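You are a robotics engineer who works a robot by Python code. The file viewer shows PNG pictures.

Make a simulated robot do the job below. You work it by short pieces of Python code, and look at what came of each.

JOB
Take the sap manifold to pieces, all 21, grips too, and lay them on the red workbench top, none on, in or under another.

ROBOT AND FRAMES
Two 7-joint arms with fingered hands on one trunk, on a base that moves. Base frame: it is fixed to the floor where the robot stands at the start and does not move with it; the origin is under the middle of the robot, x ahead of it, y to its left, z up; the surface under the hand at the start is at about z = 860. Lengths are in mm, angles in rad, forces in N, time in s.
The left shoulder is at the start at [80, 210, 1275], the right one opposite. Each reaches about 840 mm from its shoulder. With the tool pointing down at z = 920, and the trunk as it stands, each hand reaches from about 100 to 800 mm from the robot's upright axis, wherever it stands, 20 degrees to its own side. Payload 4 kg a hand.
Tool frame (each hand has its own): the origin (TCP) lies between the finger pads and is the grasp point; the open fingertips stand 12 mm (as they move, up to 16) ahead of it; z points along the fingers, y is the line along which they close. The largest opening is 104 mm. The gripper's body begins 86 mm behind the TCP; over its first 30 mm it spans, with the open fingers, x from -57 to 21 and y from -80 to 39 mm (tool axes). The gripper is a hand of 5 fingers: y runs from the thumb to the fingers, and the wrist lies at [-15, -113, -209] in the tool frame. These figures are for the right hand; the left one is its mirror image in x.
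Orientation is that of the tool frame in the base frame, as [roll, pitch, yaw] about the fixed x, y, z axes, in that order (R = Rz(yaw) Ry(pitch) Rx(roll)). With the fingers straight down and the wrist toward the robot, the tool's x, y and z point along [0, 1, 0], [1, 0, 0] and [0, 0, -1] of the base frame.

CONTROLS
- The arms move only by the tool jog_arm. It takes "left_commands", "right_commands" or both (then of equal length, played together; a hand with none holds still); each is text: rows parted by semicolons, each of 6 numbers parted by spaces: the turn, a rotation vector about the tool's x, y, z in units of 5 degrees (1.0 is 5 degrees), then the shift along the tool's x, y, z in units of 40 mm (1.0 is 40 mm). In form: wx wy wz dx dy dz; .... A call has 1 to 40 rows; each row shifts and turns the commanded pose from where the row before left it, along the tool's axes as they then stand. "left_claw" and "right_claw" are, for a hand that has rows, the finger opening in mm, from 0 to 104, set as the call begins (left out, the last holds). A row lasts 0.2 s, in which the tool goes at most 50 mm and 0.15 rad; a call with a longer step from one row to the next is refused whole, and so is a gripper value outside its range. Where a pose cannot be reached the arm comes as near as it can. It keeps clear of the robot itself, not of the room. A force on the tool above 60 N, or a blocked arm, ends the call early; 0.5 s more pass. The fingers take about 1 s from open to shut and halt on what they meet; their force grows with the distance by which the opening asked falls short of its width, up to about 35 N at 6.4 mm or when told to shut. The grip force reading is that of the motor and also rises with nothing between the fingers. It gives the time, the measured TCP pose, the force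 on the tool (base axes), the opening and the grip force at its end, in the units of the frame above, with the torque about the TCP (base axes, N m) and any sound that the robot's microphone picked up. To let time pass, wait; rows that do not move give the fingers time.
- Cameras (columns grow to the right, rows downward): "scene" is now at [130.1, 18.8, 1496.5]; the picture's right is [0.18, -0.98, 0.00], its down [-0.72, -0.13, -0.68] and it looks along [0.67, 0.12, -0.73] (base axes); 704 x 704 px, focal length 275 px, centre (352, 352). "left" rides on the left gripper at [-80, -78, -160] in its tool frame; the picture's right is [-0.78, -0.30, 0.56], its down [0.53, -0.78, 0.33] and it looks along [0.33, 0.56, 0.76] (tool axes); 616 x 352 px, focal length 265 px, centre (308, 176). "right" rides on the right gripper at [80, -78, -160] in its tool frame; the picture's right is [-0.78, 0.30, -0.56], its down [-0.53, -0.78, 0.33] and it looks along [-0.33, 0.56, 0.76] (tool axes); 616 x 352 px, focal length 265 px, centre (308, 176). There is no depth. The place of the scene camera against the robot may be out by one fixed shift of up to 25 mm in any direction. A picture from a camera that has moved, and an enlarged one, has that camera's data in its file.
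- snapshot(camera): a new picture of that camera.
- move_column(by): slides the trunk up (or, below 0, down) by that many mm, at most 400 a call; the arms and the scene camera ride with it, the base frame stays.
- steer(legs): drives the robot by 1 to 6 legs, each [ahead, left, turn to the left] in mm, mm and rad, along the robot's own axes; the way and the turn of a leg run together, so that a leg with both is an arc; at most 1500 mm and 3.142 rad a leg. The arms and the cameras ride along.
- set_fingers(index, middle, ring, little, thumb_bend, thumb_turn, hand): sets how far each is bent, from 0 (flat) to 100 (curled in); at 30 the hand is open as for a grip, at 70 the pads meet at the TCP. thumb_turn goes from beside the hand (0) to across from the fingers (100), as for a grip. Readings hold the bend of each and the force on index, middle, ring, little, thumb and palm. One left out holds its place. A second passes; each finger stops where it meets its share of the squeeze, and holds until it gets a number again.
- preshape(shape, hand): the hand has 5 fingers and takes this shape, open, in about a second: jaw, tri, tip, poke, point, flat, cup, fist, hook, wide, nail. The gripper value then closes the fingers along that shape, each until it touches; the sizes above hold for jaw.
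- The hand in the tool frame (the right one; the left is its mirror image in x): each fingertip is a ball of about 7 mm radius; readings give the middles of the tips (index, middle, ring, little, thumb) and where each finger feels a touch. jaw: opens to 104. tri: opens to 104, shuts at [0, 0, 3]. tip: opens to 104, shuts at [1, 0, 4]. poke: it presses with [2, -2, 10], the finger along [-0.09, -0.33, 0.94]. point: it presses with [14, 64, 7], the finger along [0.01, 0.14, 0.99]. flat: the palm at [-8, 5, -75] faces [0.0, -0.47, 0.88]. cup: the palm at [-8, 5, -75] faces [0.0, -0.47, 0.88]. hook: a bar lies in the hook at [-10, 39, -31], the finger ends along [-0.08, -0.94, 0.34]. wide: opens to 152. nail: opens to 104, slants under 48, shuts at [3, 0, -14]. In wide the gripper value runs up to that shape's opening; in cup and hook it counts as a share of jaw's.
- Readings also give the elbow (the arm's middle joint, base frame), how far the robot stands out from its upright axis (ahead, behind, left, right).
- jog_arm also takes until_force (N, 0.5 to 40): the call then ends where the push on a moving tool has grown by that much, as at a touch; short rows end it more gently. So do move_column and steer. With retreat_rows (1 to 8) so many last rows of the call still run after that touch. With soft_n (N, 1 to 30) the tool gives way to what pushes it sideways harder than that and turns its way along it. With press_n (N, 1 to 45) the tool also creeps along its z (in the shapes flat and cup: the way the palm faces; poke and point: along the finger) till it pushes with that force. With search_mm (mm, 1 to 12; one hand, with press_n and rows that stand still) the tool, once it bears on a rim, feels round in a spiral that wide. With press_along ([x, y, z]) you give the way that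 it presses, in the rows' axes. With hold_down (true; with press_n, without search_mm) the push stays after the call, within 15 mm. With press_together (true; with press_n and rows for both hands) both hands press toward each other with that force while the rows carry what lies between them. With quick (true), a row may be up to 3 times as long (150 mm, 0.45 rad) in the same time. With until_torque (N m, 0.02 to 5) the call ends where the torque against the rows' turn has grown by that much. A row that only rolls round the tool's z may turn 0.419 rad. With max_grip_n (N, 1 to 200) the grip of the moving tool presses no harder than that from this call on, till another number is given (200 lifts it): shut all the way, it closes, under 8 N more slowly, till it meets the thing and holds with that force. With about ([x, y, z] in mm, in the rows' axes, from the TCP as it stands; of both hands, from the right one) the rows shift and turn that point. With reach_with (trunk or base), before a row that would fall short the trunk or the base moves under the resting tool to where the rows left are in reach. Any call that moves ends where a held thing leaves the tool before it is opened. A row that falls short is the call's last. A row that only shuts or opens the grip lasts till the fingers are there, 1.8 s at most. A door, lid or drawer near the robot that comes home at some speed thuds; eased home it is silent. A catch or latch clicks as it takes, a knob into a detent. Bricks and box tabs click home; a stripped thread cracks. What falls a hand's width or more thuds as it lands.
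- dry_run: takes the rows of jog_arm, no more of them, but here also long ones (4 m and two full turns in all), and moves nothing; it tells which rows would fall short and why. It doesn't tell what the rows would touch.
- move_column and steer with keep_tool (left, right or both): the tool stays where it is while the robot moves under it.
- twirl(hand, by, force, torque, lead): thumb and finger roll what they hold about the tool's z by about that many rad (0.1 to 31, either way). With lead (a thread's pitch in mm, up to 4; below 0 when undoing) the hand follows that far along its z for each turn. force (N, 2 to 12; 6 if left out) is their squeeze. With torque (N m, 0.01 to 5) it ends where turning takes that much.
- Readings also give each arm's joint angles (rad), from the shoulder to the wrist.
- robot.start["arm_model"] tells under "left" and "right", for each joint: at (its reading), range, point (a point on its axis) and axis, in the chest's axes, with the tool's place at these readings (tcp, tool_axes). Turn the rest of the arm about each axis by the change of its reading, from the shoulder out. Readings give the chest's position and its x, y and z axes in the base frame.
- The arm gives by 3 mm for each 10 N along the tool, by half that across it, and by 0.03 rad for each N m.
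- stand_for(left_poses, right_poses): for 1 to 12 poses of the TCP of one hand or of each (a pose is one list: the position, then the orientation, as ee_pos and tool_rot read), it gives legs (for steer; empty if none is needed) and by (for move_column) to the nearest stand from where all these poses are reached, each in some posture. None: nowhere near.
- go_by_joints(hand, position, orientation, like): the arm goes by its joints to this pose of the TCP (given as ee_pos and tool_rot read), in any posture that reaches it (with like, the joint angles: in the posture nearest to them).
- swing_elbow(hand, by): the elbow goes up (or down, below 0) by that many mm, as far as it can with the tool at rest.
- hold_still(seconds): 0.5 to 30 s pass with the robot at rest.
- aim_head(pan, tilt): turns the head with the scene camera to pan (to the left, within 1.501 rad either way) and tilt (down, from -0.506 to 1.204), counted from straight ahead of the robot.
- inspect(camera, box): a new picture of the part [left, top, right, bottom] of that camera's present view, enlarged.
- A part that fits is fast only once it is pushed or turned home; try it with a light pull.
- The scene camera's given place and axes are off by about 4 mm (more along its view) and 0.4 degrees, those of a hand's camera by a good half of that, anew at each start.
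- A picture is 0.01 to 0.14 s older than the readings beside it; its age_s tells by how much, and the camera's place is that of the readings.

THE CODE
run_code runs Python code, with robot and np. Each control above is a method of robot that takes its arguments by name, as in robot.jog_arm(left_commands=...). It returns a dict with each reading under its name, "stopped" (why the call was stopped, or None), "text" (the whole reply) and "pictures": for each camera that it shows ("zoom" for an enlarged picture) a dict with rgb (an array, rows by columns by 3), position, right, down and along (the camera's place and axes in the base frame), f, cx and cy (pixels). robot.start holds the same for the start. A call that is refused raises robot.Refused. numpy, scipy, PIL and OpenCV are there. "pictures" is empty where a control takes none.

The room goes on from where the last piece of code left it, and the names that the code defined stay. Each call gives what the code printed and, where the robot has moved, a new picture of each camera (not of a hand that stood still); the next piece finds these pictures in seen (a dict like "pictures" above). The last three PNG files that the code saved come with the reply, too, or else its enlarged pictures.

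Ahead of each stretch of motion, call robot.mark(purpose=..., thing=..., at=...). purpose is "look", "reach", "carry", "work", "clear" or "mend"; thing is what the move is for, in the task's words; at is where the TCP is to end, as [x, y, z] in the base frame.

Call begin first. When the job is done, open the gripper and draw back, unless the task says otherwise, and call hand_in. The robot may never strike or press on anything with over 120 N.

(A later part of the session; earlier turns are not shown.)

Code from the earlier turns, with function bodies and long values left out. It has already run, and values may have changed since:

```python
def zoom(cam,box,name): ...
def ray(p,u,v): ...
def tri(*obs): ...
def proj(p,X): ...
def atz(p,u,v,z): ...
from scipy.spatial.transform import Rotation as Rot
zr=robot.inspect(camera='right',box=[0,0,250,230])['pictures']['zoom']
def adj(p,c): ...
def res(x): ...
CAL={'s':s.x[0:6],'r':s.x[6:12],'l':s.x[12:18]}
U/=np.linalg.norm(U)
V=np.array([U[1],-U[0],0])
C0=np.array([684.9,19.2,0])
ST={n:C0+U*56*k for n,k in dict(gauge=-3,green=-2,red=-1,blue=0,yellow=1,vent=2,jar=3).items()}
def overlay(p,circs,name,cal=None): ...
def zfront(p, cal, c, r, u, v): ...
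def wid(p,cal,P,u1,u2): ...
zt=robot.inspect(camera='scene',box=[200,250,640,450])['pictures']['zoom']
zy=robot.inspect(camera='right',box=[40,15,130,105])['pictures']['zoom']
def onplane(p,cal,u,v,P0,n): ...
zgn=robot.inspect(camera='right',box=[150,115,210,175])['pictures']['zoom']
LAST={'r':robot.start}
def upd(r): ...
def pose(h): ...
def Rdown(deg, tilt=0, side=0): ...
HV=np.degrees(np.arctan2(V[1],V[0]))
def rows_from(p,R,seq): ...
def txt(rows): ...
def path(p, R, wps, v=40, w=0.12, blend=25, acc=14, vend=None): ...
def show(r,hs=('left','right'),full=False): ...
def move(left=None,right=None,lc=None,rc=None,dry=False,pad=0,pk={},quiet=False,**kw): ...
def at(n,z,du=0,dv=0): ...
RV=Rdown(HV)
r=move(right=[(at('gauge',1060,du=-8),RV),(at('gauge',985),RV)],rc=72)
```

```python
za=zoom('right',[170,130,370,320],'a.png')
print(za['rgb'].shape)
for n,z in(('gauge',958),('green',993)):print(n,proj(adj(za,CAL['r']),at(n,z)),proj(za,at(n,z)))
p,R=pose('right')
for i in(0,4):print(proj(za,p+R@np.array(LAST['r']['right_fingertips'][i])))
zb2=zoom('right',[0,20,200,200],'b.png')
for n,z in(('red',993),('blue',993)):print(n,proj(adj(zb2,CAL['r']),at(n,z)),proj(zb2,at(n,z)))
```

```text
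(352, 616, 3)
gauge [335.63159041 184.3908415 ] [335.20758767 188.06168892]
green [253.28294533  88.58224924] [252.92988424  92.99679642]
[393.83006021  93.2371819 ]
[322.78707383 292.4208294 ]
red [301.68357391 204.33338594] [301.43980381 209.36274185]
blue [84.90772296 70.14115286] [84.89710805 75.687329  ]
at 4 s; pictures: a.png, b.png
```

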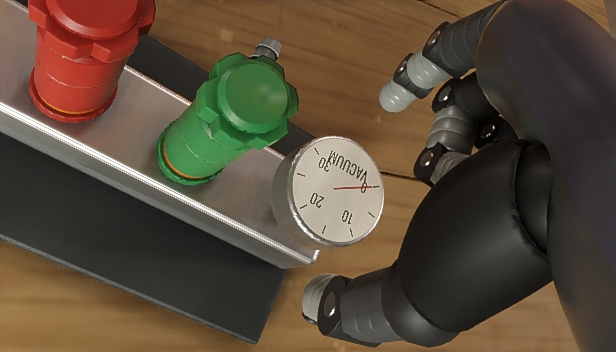

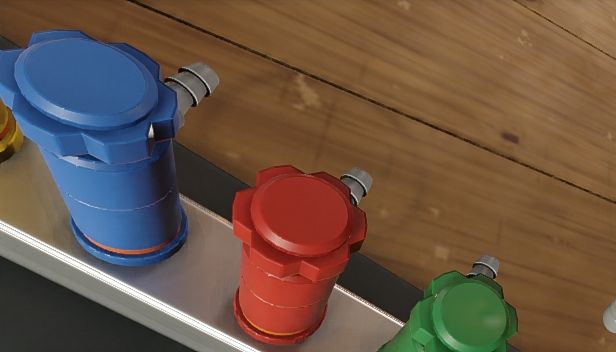

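```python
ST={k:v+np.array([-0.4,-0.1,0]) for k,v in ST.items()}
r=move(right=[(at('gauge',949),RV)],pk=dict(v=20,acc=8))
r=move(right=[],rc=0,max_grip_n=15);show(r,['right'],True)
robot.mark(purpose='work',thing='vacuum gauge',at=list(at('gauge',957)))
p,R=pose('right')
r=move(right=[(p+[0,0,6],R)],pk=dict(v=1.5,acc=2),until_force=6)
print(r['text'][:300])
za=zoom('scene',[410,325,480,395],'a.png')
```

```text
t 5.1 stopped: None
  right [653.5, -147.9, 948.0] [3.141, -0.002, 1.38] F [-0.4, 0.1, 0.5] M [0.02, 0.03, 0.01] open 71.4 grip 0.1 ff [0.0, 0.0, 0.1, 0.0, 0.0, 0.0]
   right joints allow a turn about the tool's z of : [1.396, -1.745]
t 7.4 stopped: None
  right [653.5, -148.4, 948.2] [3.14, -0.002, 1.378] F [0.5, -0.8, 0.4] M [-0.01, 0.02, -0.04] open 42.4 grip 15.1 ff [13.5, 0.0, 0.1, 0.0, 13.1, 0.0]
   left_mean force : [-0.02, -0.07, -0.05]
   right_mean force : [-0.08, -0.26, 0.0]
   right_touch : [[1.1, 26.1, 4.7], None, None, None, [1.3, -21.7, 2.7]]
   right joints allow a turn about the tool's z of : [1.396, -1.745]
t 7.4 stopped: None
  right [653.5, -148.4, 948.2] [3.14, -0.002, 1.378] F [0.5, -0.8, 0.4] M [-0.01, 0.02, -0.04] open 42.4 grip 15.1 ff [13.5, 0.0, 0.1, 0.0, 13.1, 0.0]
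   tips [[1.2, 29.6, 4.0], [-8.8, -3.9, -53.2], [-25.9, -7.5, -60.6], [-35.5, -7.5, -66.1], [0.4, -27.3, 3.4]] bend [52.0, 97.0, 99.0, 100.0, 55.0, 100.0] q [-0.469, 0.799, 0.581, 1.185, -0.487, -1.222, 0.103] elbow [257.2, -108.5, 1053.7]
   left_mean force : [-0.02, -0.07, -0.05]
   right_mean force : [-0.08, -0.26, 0.0]
   right_touch : [[1.1, 26.1, 4.7], None, None, None, [1.3, -21.7, 2.7]]
   right joints allow a turn about the tool's z of : [1.396, -1.745]
t 8.9 stopped: stopped in row 5 (right hand): the force on the tool changed by as much as was asked; the commanded pose now lies on the row's line, as far along as the tool got
  right [654.1, -148.1, 949.8] [3.14, -0.002, 1.38] F [1.3, -1.7, -2.8] M [0.02, -0.03, -0.02] open 41.3 grip 15.0 ff [14.4, 0.0, 0.0, 0.0, 13.2, 0.1]
   right_touch : [[0.9, 27.2, 4.1], None, None, None, [1.1, -21.6, 3.2]]
   right joints allow a turn about the tool's z of : [1.396, -1.745]
   stopped in row 5 (right hand) : the force on the tool changed by as much as was asked; the commanded pose now lies on the row's line, as far along as the tool got
time_s: 8.9
left_ee_pos: [457.5, 260.5, 1148.6]
left_tool_rot: [-3.138, 0.001, 1.57]
left_contact_force: [-0.1, -0.4, -0.2]
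left_moment: [0.02, 0.01, -0.02]
left_opening: 103.8
left_grip_force: 0.0
left_shape: jaw
left_bend: [30.0, 30.0, 30.0, 30.0, 30.0, 97.0]
left_finger forces: [0.0, 0.1, 0.0, 0.
at 9 s; pictures: scene, right, a.png
```

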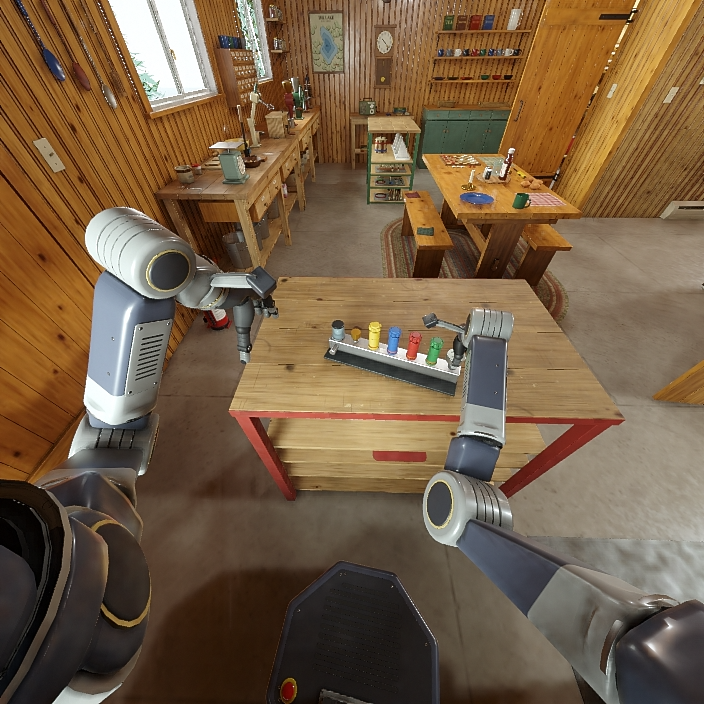

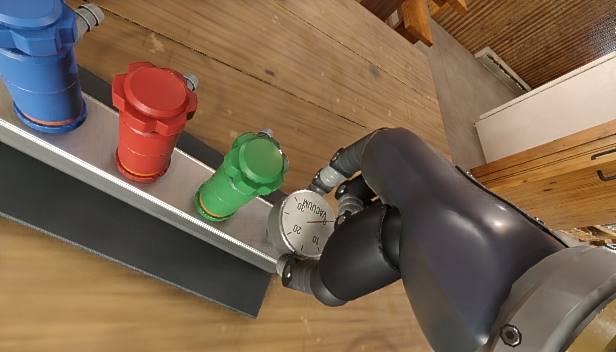

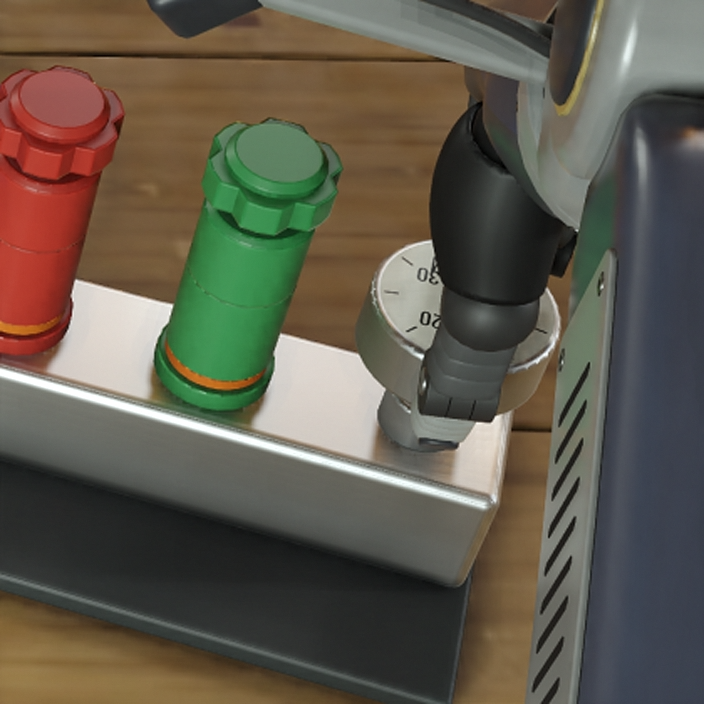

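```python
r=upd(robot.twirl(hand='right',by=-3.0,force=8,torque=0.4,lead=-2))
show(r,['right'],True)
za=zoom('scene',[410,325,480,395],'a.png')
zb=zoom('right',[230,160,370,300],'b.png')
```

```text
t 14.4 stopped: it has come off its thread and is still held
  right [647.1, -138.8, 949.1] [-3.141, -0.01, 2.427] F [-7.8, 5.1, -0.2] M [0.04, 0.03, -0.22] open 37.8 grip 7.8 ff [3.7, 0.1, 0.1, 0.1, 9.9, 0.0]
   tips [[1.1, 24.9, 4.0], [-9.1, -2.2, -58.6], [-25.0, -4.0, -64.6], [-37.1, -5.7, -70.3], [4.1, -25.3, 2.1]] bend [56.0, 100.0, 100.0, 100.0, 55.0, 99.0] q [-0.176, 0.922, 0.51, 0.939, 0.164, -1.468, -1.061] elbow [302.2, -163.0, 1079.0]
   right_touch : [[-0.9, 20.7, 4.0], None, None, None, [0.7, -19.4, 1.3]]
   heard : pop
   fingers rolled : -1.047
   strokes : 1
at 14 s; pictures: scene, right, a.png, b.png
```

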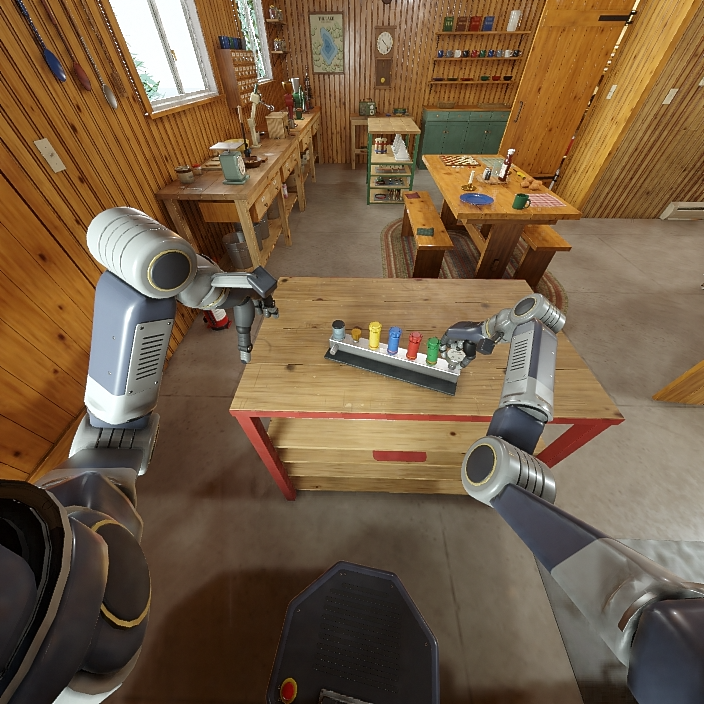

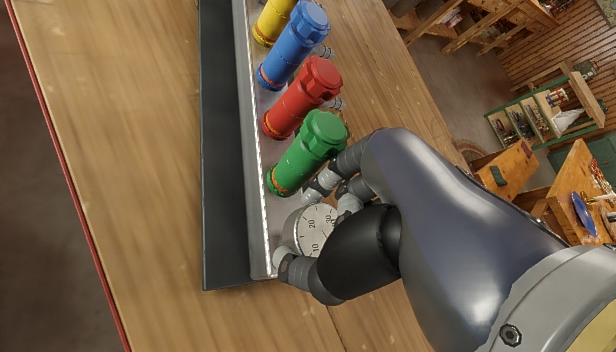

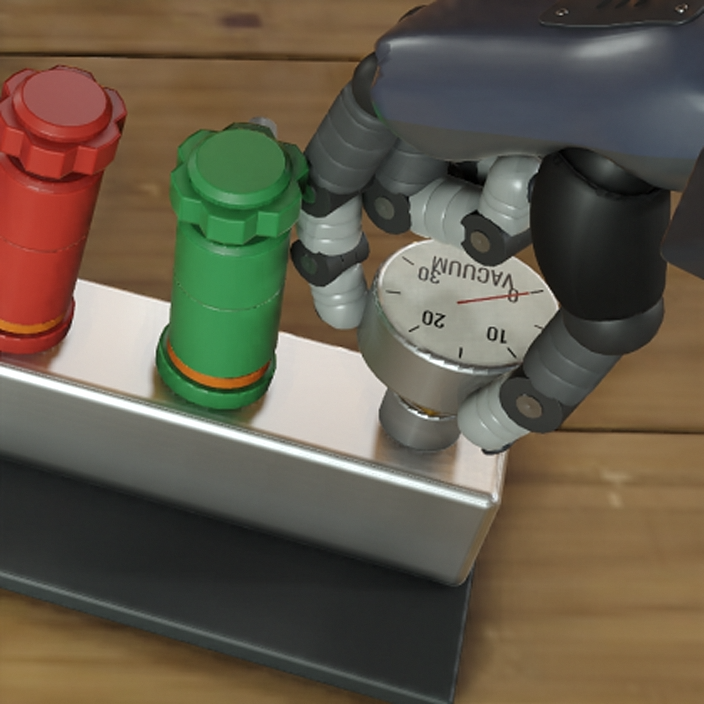

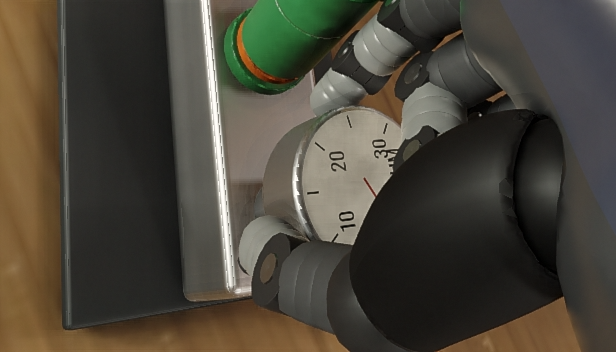

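```python
robot.mark(purpose='mend',thing='green valve stack',at=list(at('gauge',949)))
p,R=pose('right')
Rm=Rdown(HV+48)
r=move(right=[(at('gauge',949),Rm),(at('gauge',949),RV)],rc=50,pk=dict(v=10,w=0.12,acc=5,blend=3))
show(r,['right'],True)
za=zoom('scene',[410,325,480,395],'a.png')
zb=zoom('right',[170,110,370,300],'b.png')
```

```text
t 16.8 stopped: None
  right [657.1, -148.7, 949.3] [3.134, 0.004, 1.39] F [0.1, 0.0, -0.2] M [0.0, -0.02, 0.01] open 50.6 grip 0.0 ff [0.0, 0.0, 0.1, 0.0, 0.0, 0.0]
   right joints allow a turn about the tool's z of : [1.396, -1.571]
t 16.8 stopped: None
  right [657.1, -148.7, 949.3] [3.134, 0.004, 1.39] F [0.1, 0.0, -0.2] M [0.0, -0.02, 0.01] open 50.6 grip 0.0 ff [0.0, 0.0, 0.1, 0.0, 0.0, 0.0]
   tips [[-0.4, 31.6, 4.4], [-9.1, -4.2, -47.0], [-25.0, -7.2, -55.0], [-35.1, -8.7, -61.9], [0.2, -32.9, 2.7]] bend [50.0, 93.0, 95.0, 96.0, 50.0, 100.0] q [-0.433, 0.794, 0.522, 1.176, -0.454, -1.225, 0.11] elbow [257.3, -114.1, 1052.1]
   right joints allow a turn about the tool's z of : [1.396, -1.571]
at 17 s; pictures: scene, right, a.png, b.png
```

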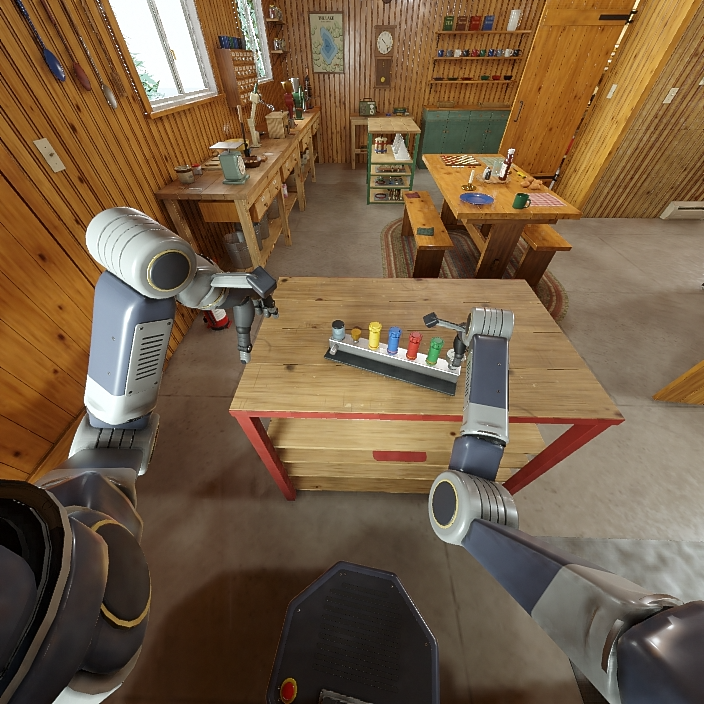

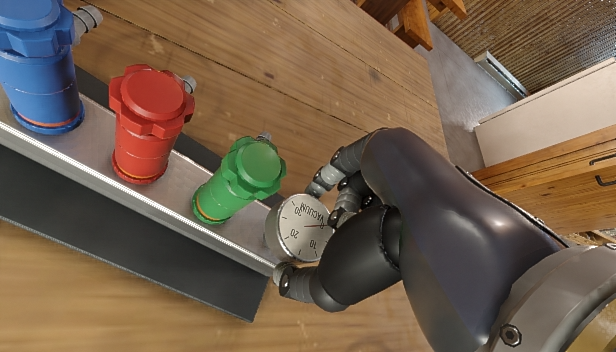

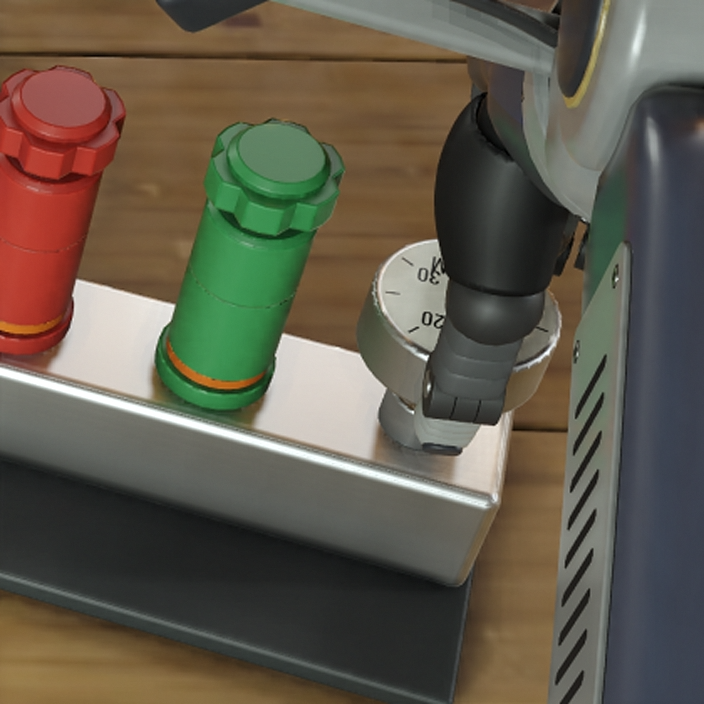

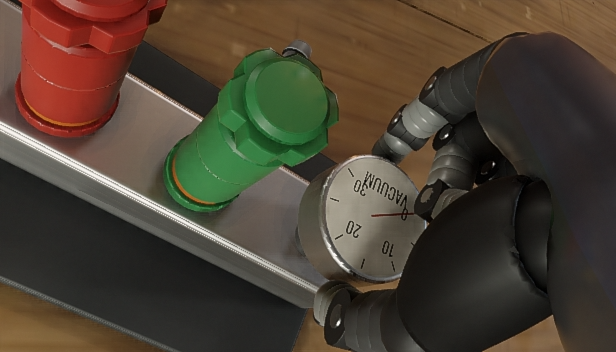

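```python
robot.mark(purpose='work',thing='vacuum gauge',at=list(at('gauge',960)))
p,R=pose('right')
r=move(right=[([654.8,-147.2,948.5],RV)],rc=0,max_grip_n=30,pk=dict(v=3,acc=3),pad=4)
p,R=pose('right')
r=move(right=[(p+[0,0,12],R)],pk=dict(v=1.5,acc=2),until_force=15)
za=zoom('scene',[410,325,480,395],'a.png')
zb=zoom('right',[170,110,370,300],'b.png')
```

```text
t 18.5 stopped: None
  right [655.1, -147.6, 950.0] [3.141, -0.002, 1.384] F [0.8, -1.6, 0.9] M [0.01, 0.03, 0.01] open 36.6 grip 29.6 ff [28.6, 0.0, 0.1, 0.0, 27.2, 0.1]
   left_mean force : [0.01, -0.17, 0.03]
   right_mean force : [0.76, -1.97, 1.01]
   right_touch : [[-0.1, 25.3, 4.2], None, None, None, [-0.4, -22.6, 3.3]]
   right joints allow a turn about the tool's z of : [1.396, -1.745]
t 20.6 stopped: stopped in row 8 (right hand): the force on the tool changed by as much as was asked; the commanded pose now lies on the row's line, as far along as the tool got
  right [654.4, -149.0, 949.6] [3.141, -0.004, 1.386] F [-0.1, -1.4, -5.9] M [0.03, 0.1, 0.03] open 35.3 grip 30.3 ff [27.0, 0.1, 0.0, 0.0, 27.3, 0.0]
   right_touch : [[0.6, 23.1, 3.9], None, None, None, [0.3, -23.2, 2.9]]
   right joints allow a turn about the tool's z of : [1.396, -1.745]
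   stopped in row 8 (right hand) : the force on the tool changed by as much as was asked; the commanded pose now lies on the row's line, as far along as the tool got
at 21 s; pictures: scene, right, a.png, b.png
```

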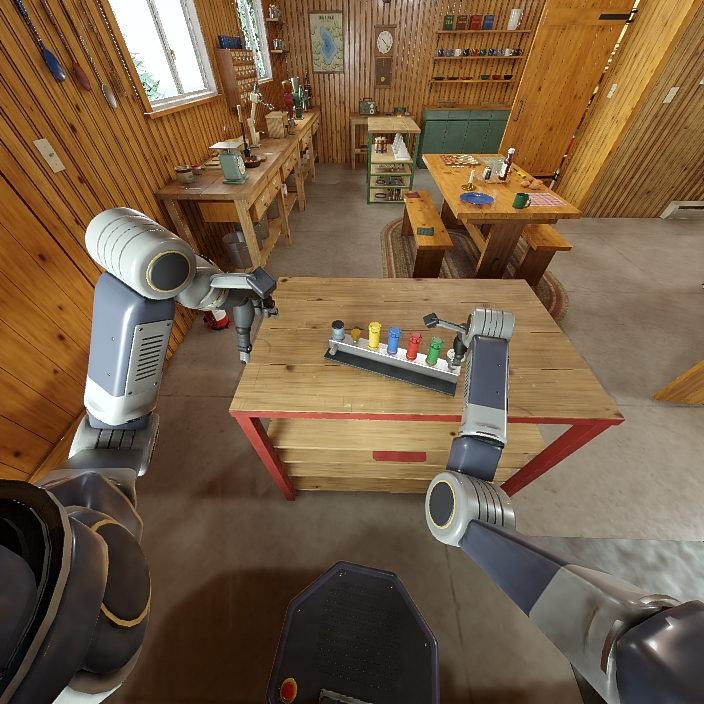

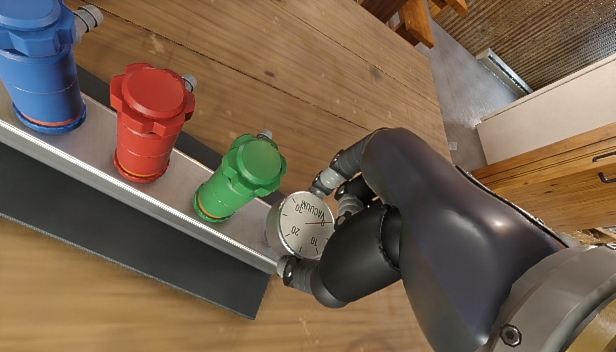

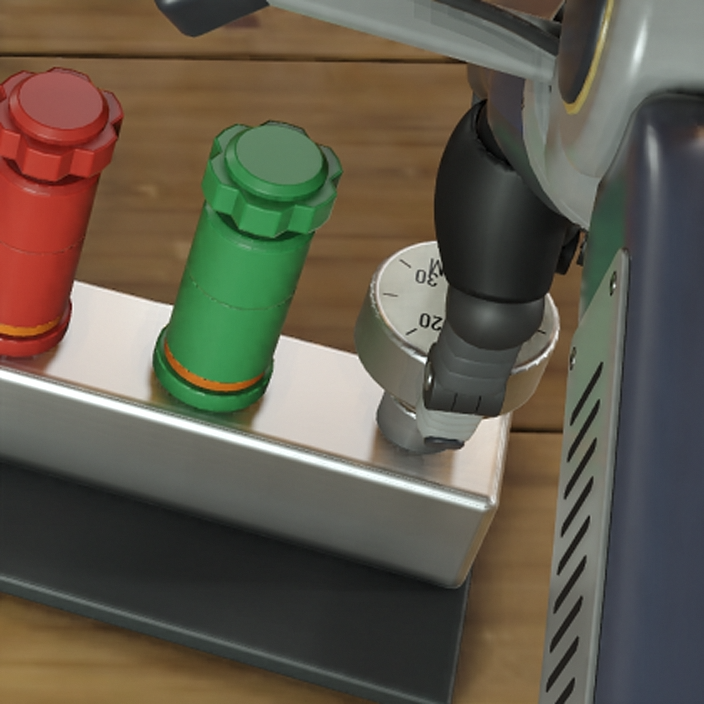

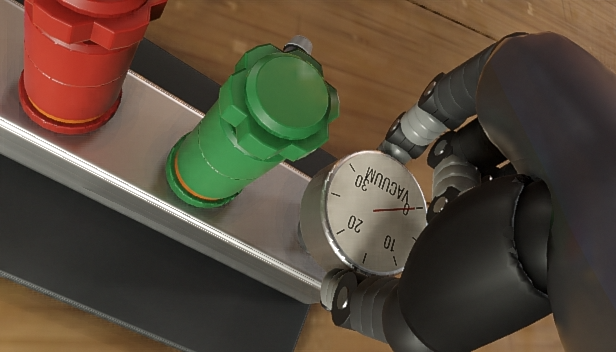

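```python
r=upd(robot.jog_arm(right_commands='0 0 -0.3 0 0 0.04; '+'; '.join(['0 0 -0.4 0 0 0']*7),until_torque=0.7));show(r,['right'])
za=zoom('scene',[410,325,480,395],'a.png')
zb=zoom('right',[170,110,370,300],'b.png')
```

```text
t 22.6 stopped: None
  right [653.8, -150.4, 949.4] [-3.138, 0.005, 1.647] F [0.3, -2.9, 0.0] M [0.0, 0.05, -0.27] open 35.3 grip 30.0 ff [30.4, 0.0, 0.0, 0.0, 28.1, 0.1]
   right_touch : [[0.2, 25.0, 3.8], None, None, None, [2.5, -22.7, 2.2]]
   right joints allow a turn about the tool's z of : [1.571, -1.396]
at 23 s; pictures: scene, right, a.png, b.png
```

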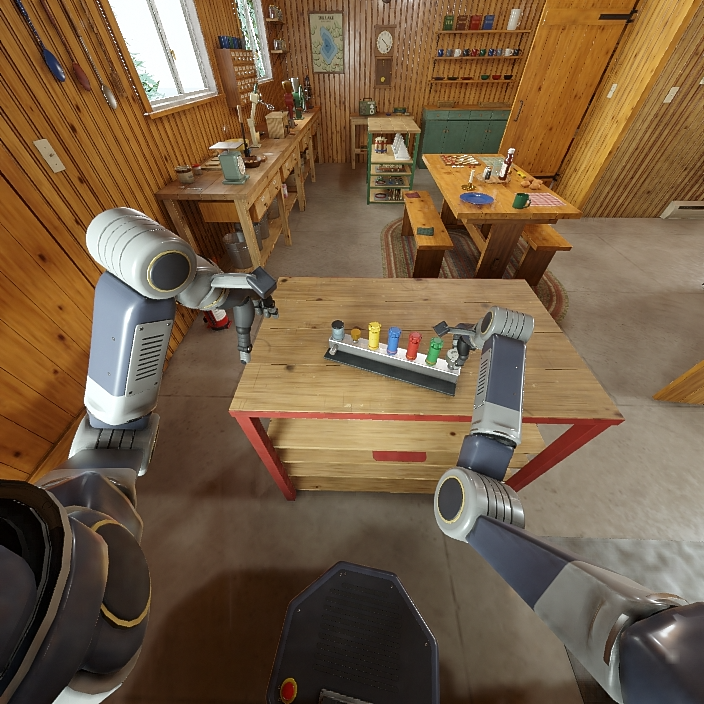

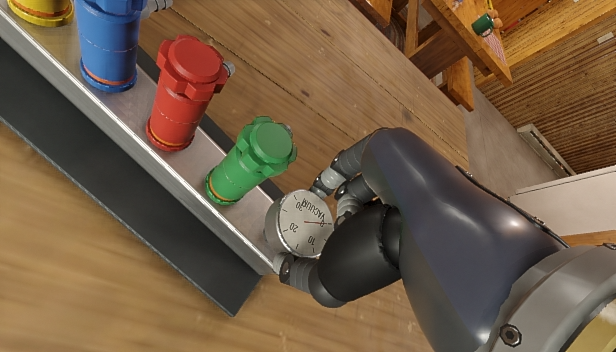

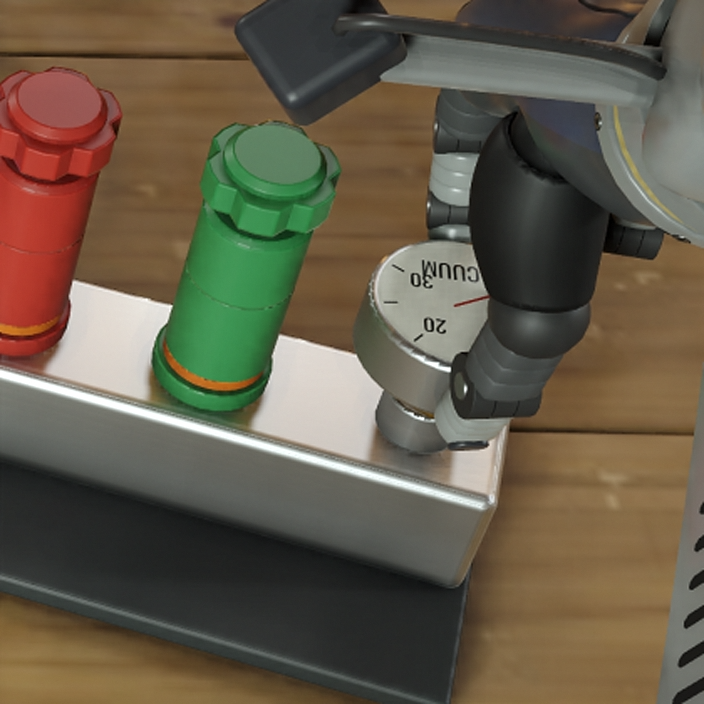

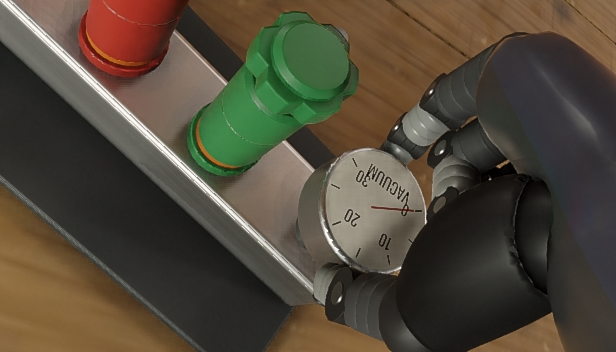

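```python
r=upd(robot.jog_arm(right_commands='; '.join(['0 0 -1 0 0 0']*5)+'; 0 0 0 0 0 0; 0 0 0 0 0 0',until_torque=0.6));show(r,['right'])
za=zoom('scene',[410,325,480,395],'a.png')
zb=zoom('right',[170,110,370,300],'b.png')
```

```text
t 24.0 stopped: None
  right [654.2, -148.5, 948.5] [3.141, 0.005, 2.092] F [0.3, -0.5, 0.6] M [-0.03, -0.02, 0.02] open 35.5 grip 29.2 ff [28.3, 0.0, 0.1, 0.0, 27.3, 0.1]
   left_mean force : [-0.38, -0.34, 0.16]
   right_mean force : [-0.01, 1.03, 0.03]
   right_touch : [[-0.1, 25.3, 3.4], None, None, None, [-3.2, -23.2, 3.2]]
   right joints allow a turn about the tool's z of : [2.094, -0.873]
at 24 s; pictures: scene, right, a.png, b.png
```

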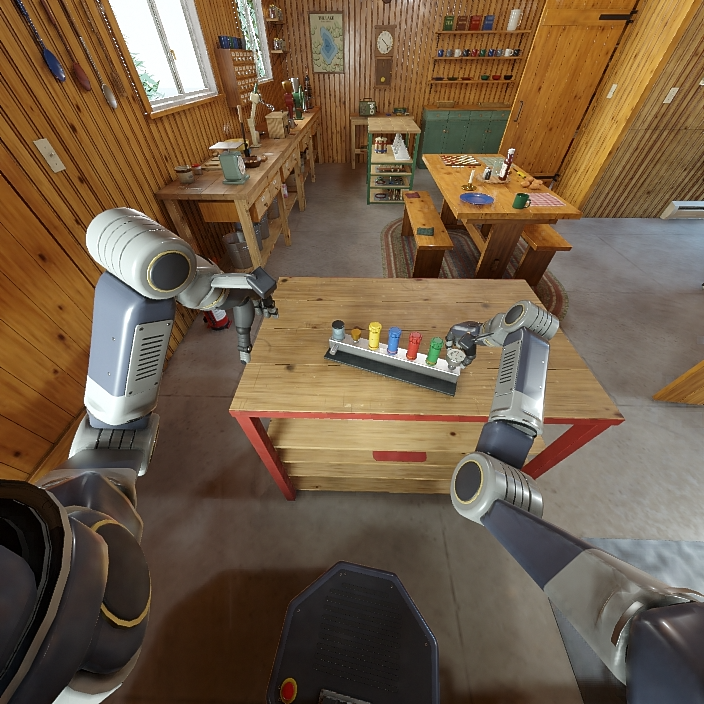

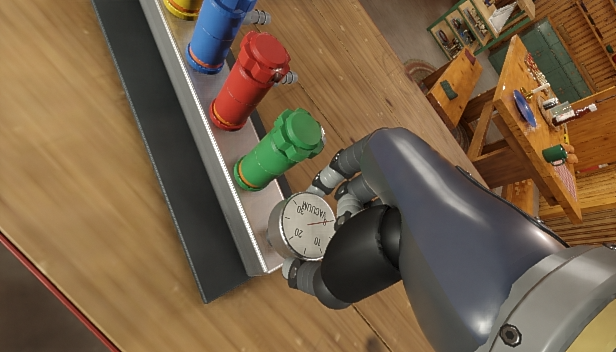

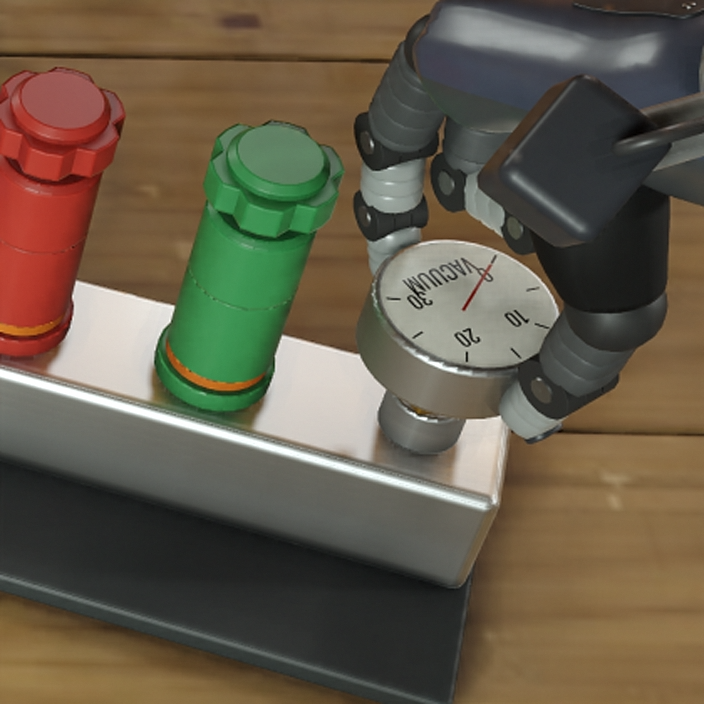

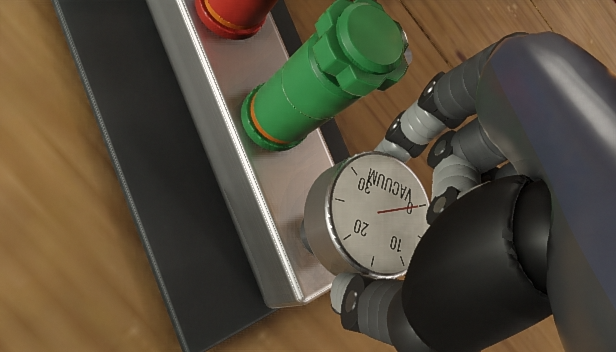

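```python
p,R=pose('right')
r=move(right=[(p+[0,0,6],R)],pk=dict(v=1.5,acc=2),until_force=5)
```

```text
t 25.4 stopped: stopped in row 4 (right hand): the force on the tool changed by as much as was asked; the commanded pose now lies on the row's line, as far along as the tool got
  right [654.5, -148.8, 948.7] [-3.141, 0.005, 2.087] F [3.8, -1.7, -1.2] M [-0.01, 0.05, 0.01] open 35.9 grip 30.0 ff [28.5, 0.0, 0.0, 0.0, 26.4, 0.1]
   right_touch : [[-0.3, 25.4, 4.4], None, None, None, [-1.1, -23.1, 2.6]]
   right joints allow a turn about the tool's z of : [2.094, -1.047]
   stopped in row 4 (right hand) : the force on the tool changed by as much as was asked; the commanded pose now lies on the row's line, as far along as the tool got
at 25 s; pictures: scene
```

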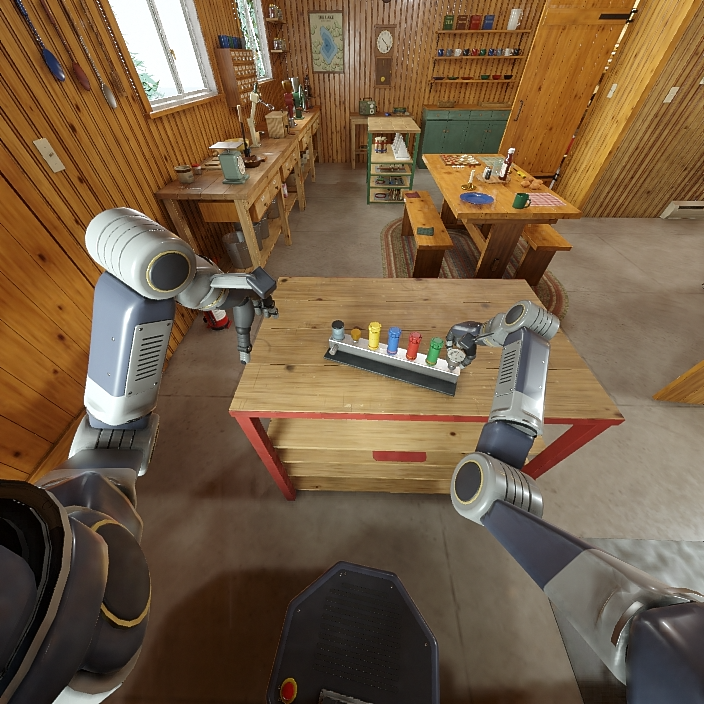

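```python
robot.mark(purpose='clear',thing='vacuum gauge',at=list(at('gauge',1020)))
p,R=pose('right')
r=move(right=[],rc=58,quiet=True)
robot.mark(purpose='reach',thing='red grip',at=list(at('red',989)))
r=move(right=[(p+[0,0,30],Rdown(HV+30)),(at('gauge',1022),Rdown(HV+15)),(at('red',1024),RV),(at('red',1005),RV)],pk=dict(blend=12))
za=zoom('right',[200,130,400,320],'a.png')
print(proj(za,at('red',993)))
```

```text
t 29.4 stopped: None
  right [673.4, -35.0, 1004.5] [3.138, 0.0, 1.396] F [-0.3, 0.2, 0.5] M [0.02, -0.02, 0.0] open 59.5 grip 0.0 ff [0.0, 0.0, 0.0, 0.0, 0.0, 0.0]
   right joints allow a turn about the tool's z of : [0.873, -1.571]
[299.05329211 182.02155872]
at 29 s; pictures: scene, right, a.png
```

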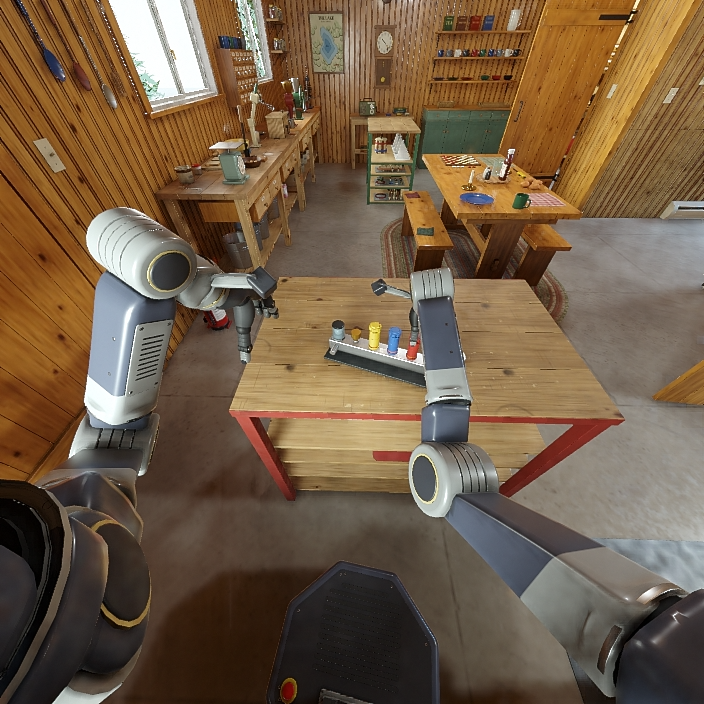

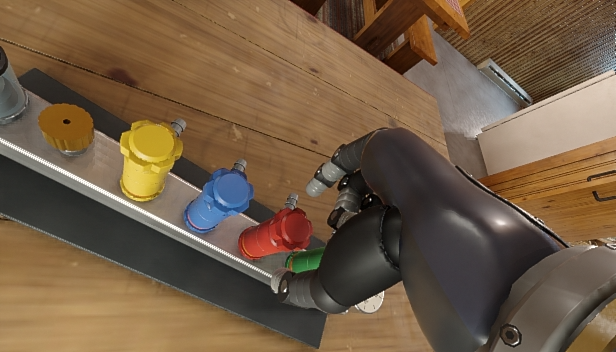

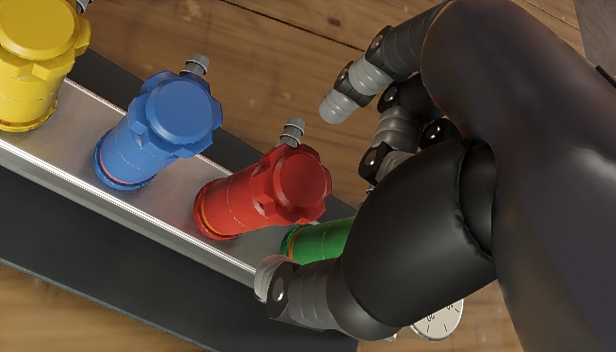

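```python
r=move(right=[(at('red',989.5,du=0.5),RV)],pk=dict(v=12,acc=8),quiet=True)
r=move(right=[],rc=0,max_grip_n=25)
robot.mark(purpose='work',thing='red grip',at=list(at('red',1005)))
p,R=pose('right')
r=move(right=[(p+[0,0,14],R)],pk=dict(v=1.5,acc=2),until_force=14)
za=zoom('right',[200,130,400,320],'a.png')
zb=zoom('scene',[380,310,450,380],'b.png')
```

```text
t 32.8 stopped: None
  right [673.8, -35.7, 988.2] [-3.137, -0.002, 1.38] F [0.3, 1.1, -0.1] M [0.02, 0.0, 0.05] open 30.4 grip 11.0 ff [10.1, 0.1, 0.0, 0.1, 9.6, 0.0]
   left_mean force : [-0.13, -0.04, 0.09]
   right_mean force : [0.19, 0.21, 0.08]
   right_touch : [[-1.1, 19.0, 4.3], None, None, None, [-1.5, -14.4, 2.4]]
   right joints allow a turn about the tool's z of : [0.873, -1.571]
t 35.2 stopped: None
  right [675.1, -36.5, 1003.9] [-3.134, -0.001, 1.381] F [-0.2, 0.1, -0.7] M [0.0, 0.02, 0.0] open 28.3 grip 11.1 ff [9.6, 0.1, 0.0, 0.0, 9.6, 0.1]
   right_touch : [[-2.0, 19.2, 4.0], None, None, None, [-1.3, -14.5, 2.7]]
   right joints allow a turn about the tool's z of : [0.873, -1.571]
   heard : pop
at 35 s; pictures: scene, right, a.png, b.png
```

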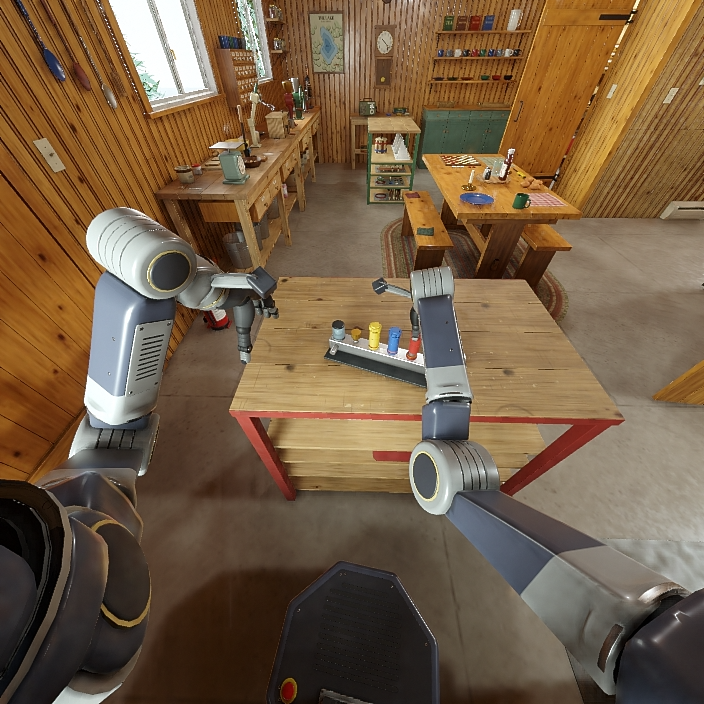

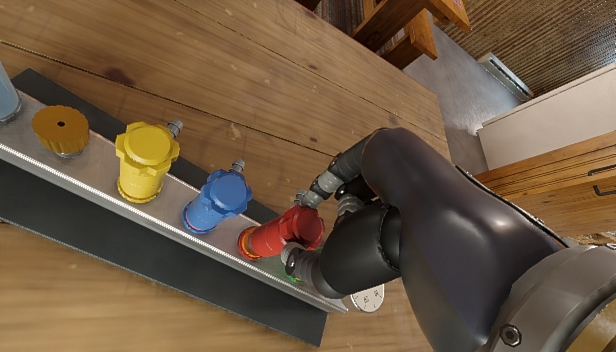

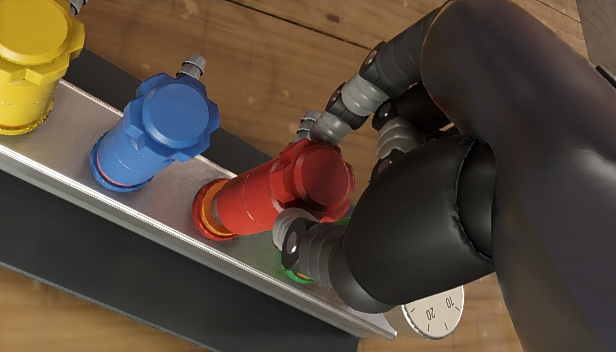

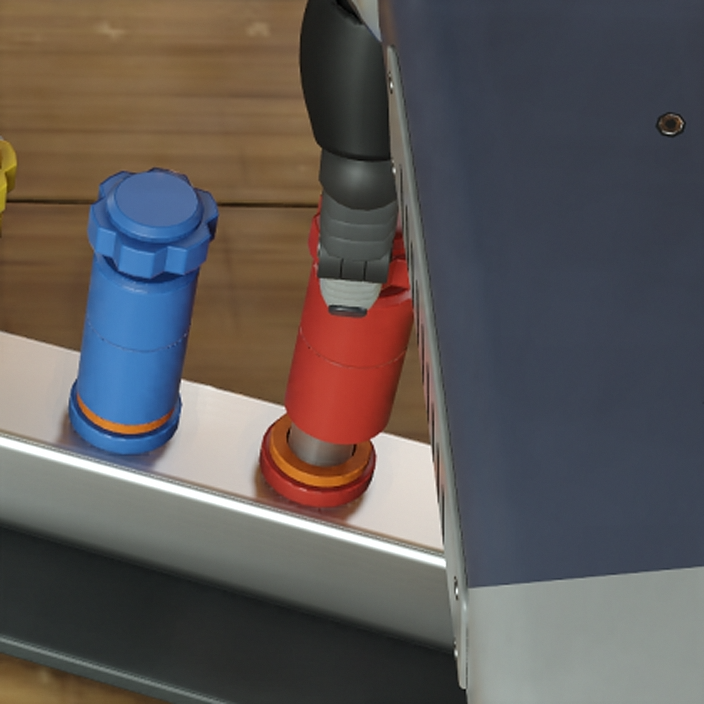

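```python
robot.mark(purpose='carry',thing='red valve',at=list(at('red',1035)))
p,R=pose('right')
r=move(right=[(p+[0,0,32],R)],pk=dict(v=8,acc=4))
za=zoom('right',[200,130,400,320],'a.png')
zb=zoom('scene',[380,305,450,375],'b.png')
zc=zoom('left',[470,0,580,70],'c.png')
```

```text
t 36.7 stopped: None
  right [674.9, -36.1, 1035.9] [-3.137, -0.002, 1.379] F [-0.7, 0.2, -0.6] M [-0.02, 0.03, -0.01] open 28.3 grip 10.7 ff [9.7, 0.1, 0.1, 0.0, 9.7, 0.1]
   right_touch : [[-2.0, 18.8, 4.3], None, None, None, [-1.7, -14.7, 3.4]]
   right joints allow a turn about the tool's z of : [0.873, -1.571]
at 37 s; pictures: scene, right, a.png, b.png, c.png
```

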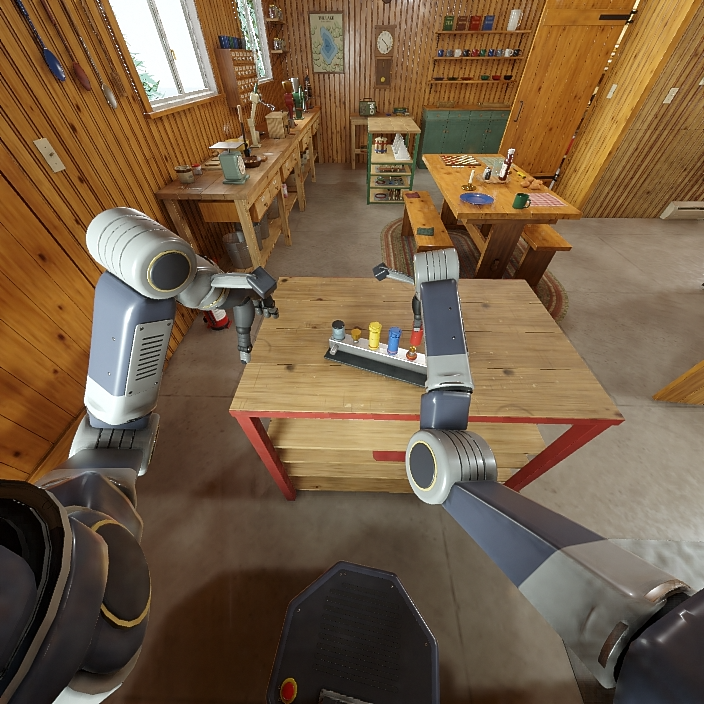

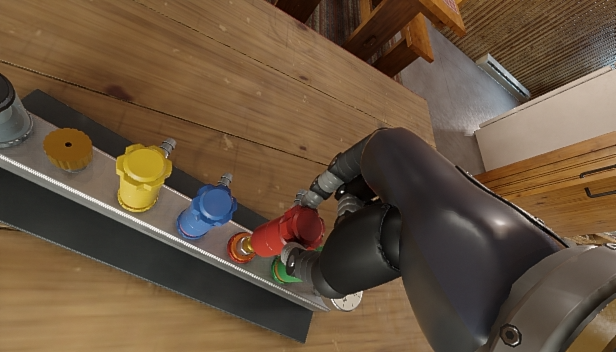

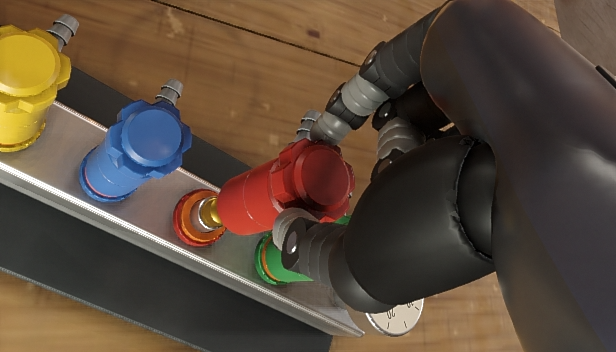

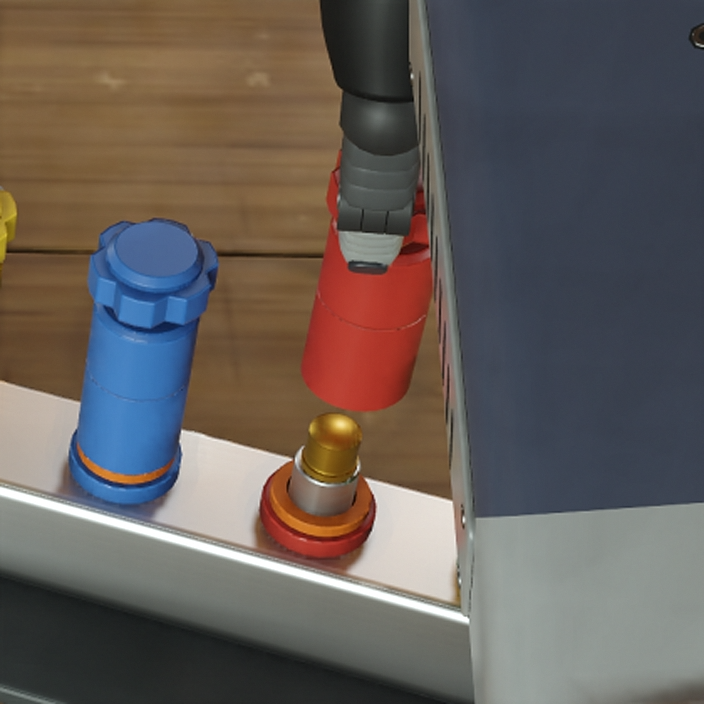

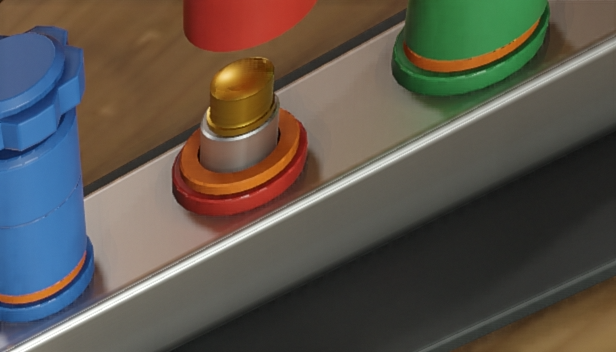

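```python
def Rside(zdeg,pitch=0):
    # left hand as for a glass: fingers level at heading zdeg, index on top; pitch>0 points them downward
    a=np.radians(zdeg);z=np.array([np.cos(a),np.sin(a),0]);y=np.array([-np.sin(a),np.cos(a),0]);x=np.cross(y,z)
    return np.column_stack([x,y,z])@Rot.from_rotvec([0,np.radians(pitch),0]).as_matrix()
print(Rside(-60).round(2),Rside(-60,90).round(2))
M=np.array([585,20,1040.])
RL=Rside(-60);RRm=Rdown(25)
robot.mark(purpose='reach',thing='red valve body',at=list(M))
r=upd(robot.preshape(shape='tri',hand='left'));show(r,['left'],True)
move(left=[(M-RL[:,2]*70,RL),(M,RL)],right=[(at('red',1075),RV),(M+[0,0,51.5],RRm)],dry=True)
# poppet and seal sizes
c=ST['red']
print('seal',wid(zb,CAL['s'],[*c[:2],920],271,370),'spigot',wid(zb,CAL['s'],[*c[:2],930],294,360),'poppet',wid(zb,CAL['s'],[*c[:2],942],307,362),'collar',wid(zb,CAL['s'],[*c[:2],915],260,375))
for n,rr,u,v in[('seal top',14,318,526),('seal bot',14,317,535),('spigot top',9,326,485),('poppet flange top',8,328,474),('poppet shoulder',7.5,332,450),('collar top',16,315,543),('body bottom',14.5,355,411)]:
    print(n,zfront(zb,CAL['s'],c,rr,u,v))
```

```text
[[ 0.    0.87  0.5 ]
 [ 0.    0.5  -0.87]
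 [-1.    0.    0.  ]] [[-0.5   0.87  0.  ]
 [ 0.87  0.5  -0.  ]
 [-0.    0.   -1.  ]]
t 37.6 stopped: None
  left [457.3, 261.3, 1149.2] [-3.138, 0.003, 1.57] F [-0.5, -0.1, 0.3] M [-0.04, -0.03, 0.01] open 102.0 grip 0.1 ff [0.0, 0.0, 0.0, 0.1, 0.0, 0.1]
   tips [[-8.4, 58.3, 2.6], [8.5, 58.5, 4.4], [26.5, -6.4, -52.3], [36.8, -9.0, -55.8], [0.2, -59.9, 1.5]] bend [31.0, 30.0, 93.0, 92.0, 30.0, 97.0] q [0.826, 1.028, -0.661, 2.033, 0.787, -2.018, 0.443] elbow [241.9, 401.0, 1106.3]
   right_touch : [[-2.5, 19.7, 4.2], None, None, None, [-2.1, -15.1, 3.0]]
18 every row is in reach
left fingertips at the last pose, as now bent (base frame): [[636.0, 46.0, 1050.0], [637.0, 45.0, 1032.0], [552.0, 61.0, 1015.0], [548.0, 63.0, 1004.0], [534.0, -12.0, 1041.0]]
right fingertips at the last pose, as now bent (base frame): [[606.0, 30.0, 1088.0], [586.0, 11.0, 1151.0], [591.0, -5.0, 1157.0], [595.0, -16.0, 1162.0], [567.0, 12.0, 1089.0]]
seal 27.7 spigot 18.3 poppet 15.1 collar 32.3
seal top 921.6
seal bot 917.9
spigot top 933.0
poppet flange top 936.4
poppet shoulder 945.3
collar top 916.8
body bottom 968.0
at 38 s; pictures: scene
```

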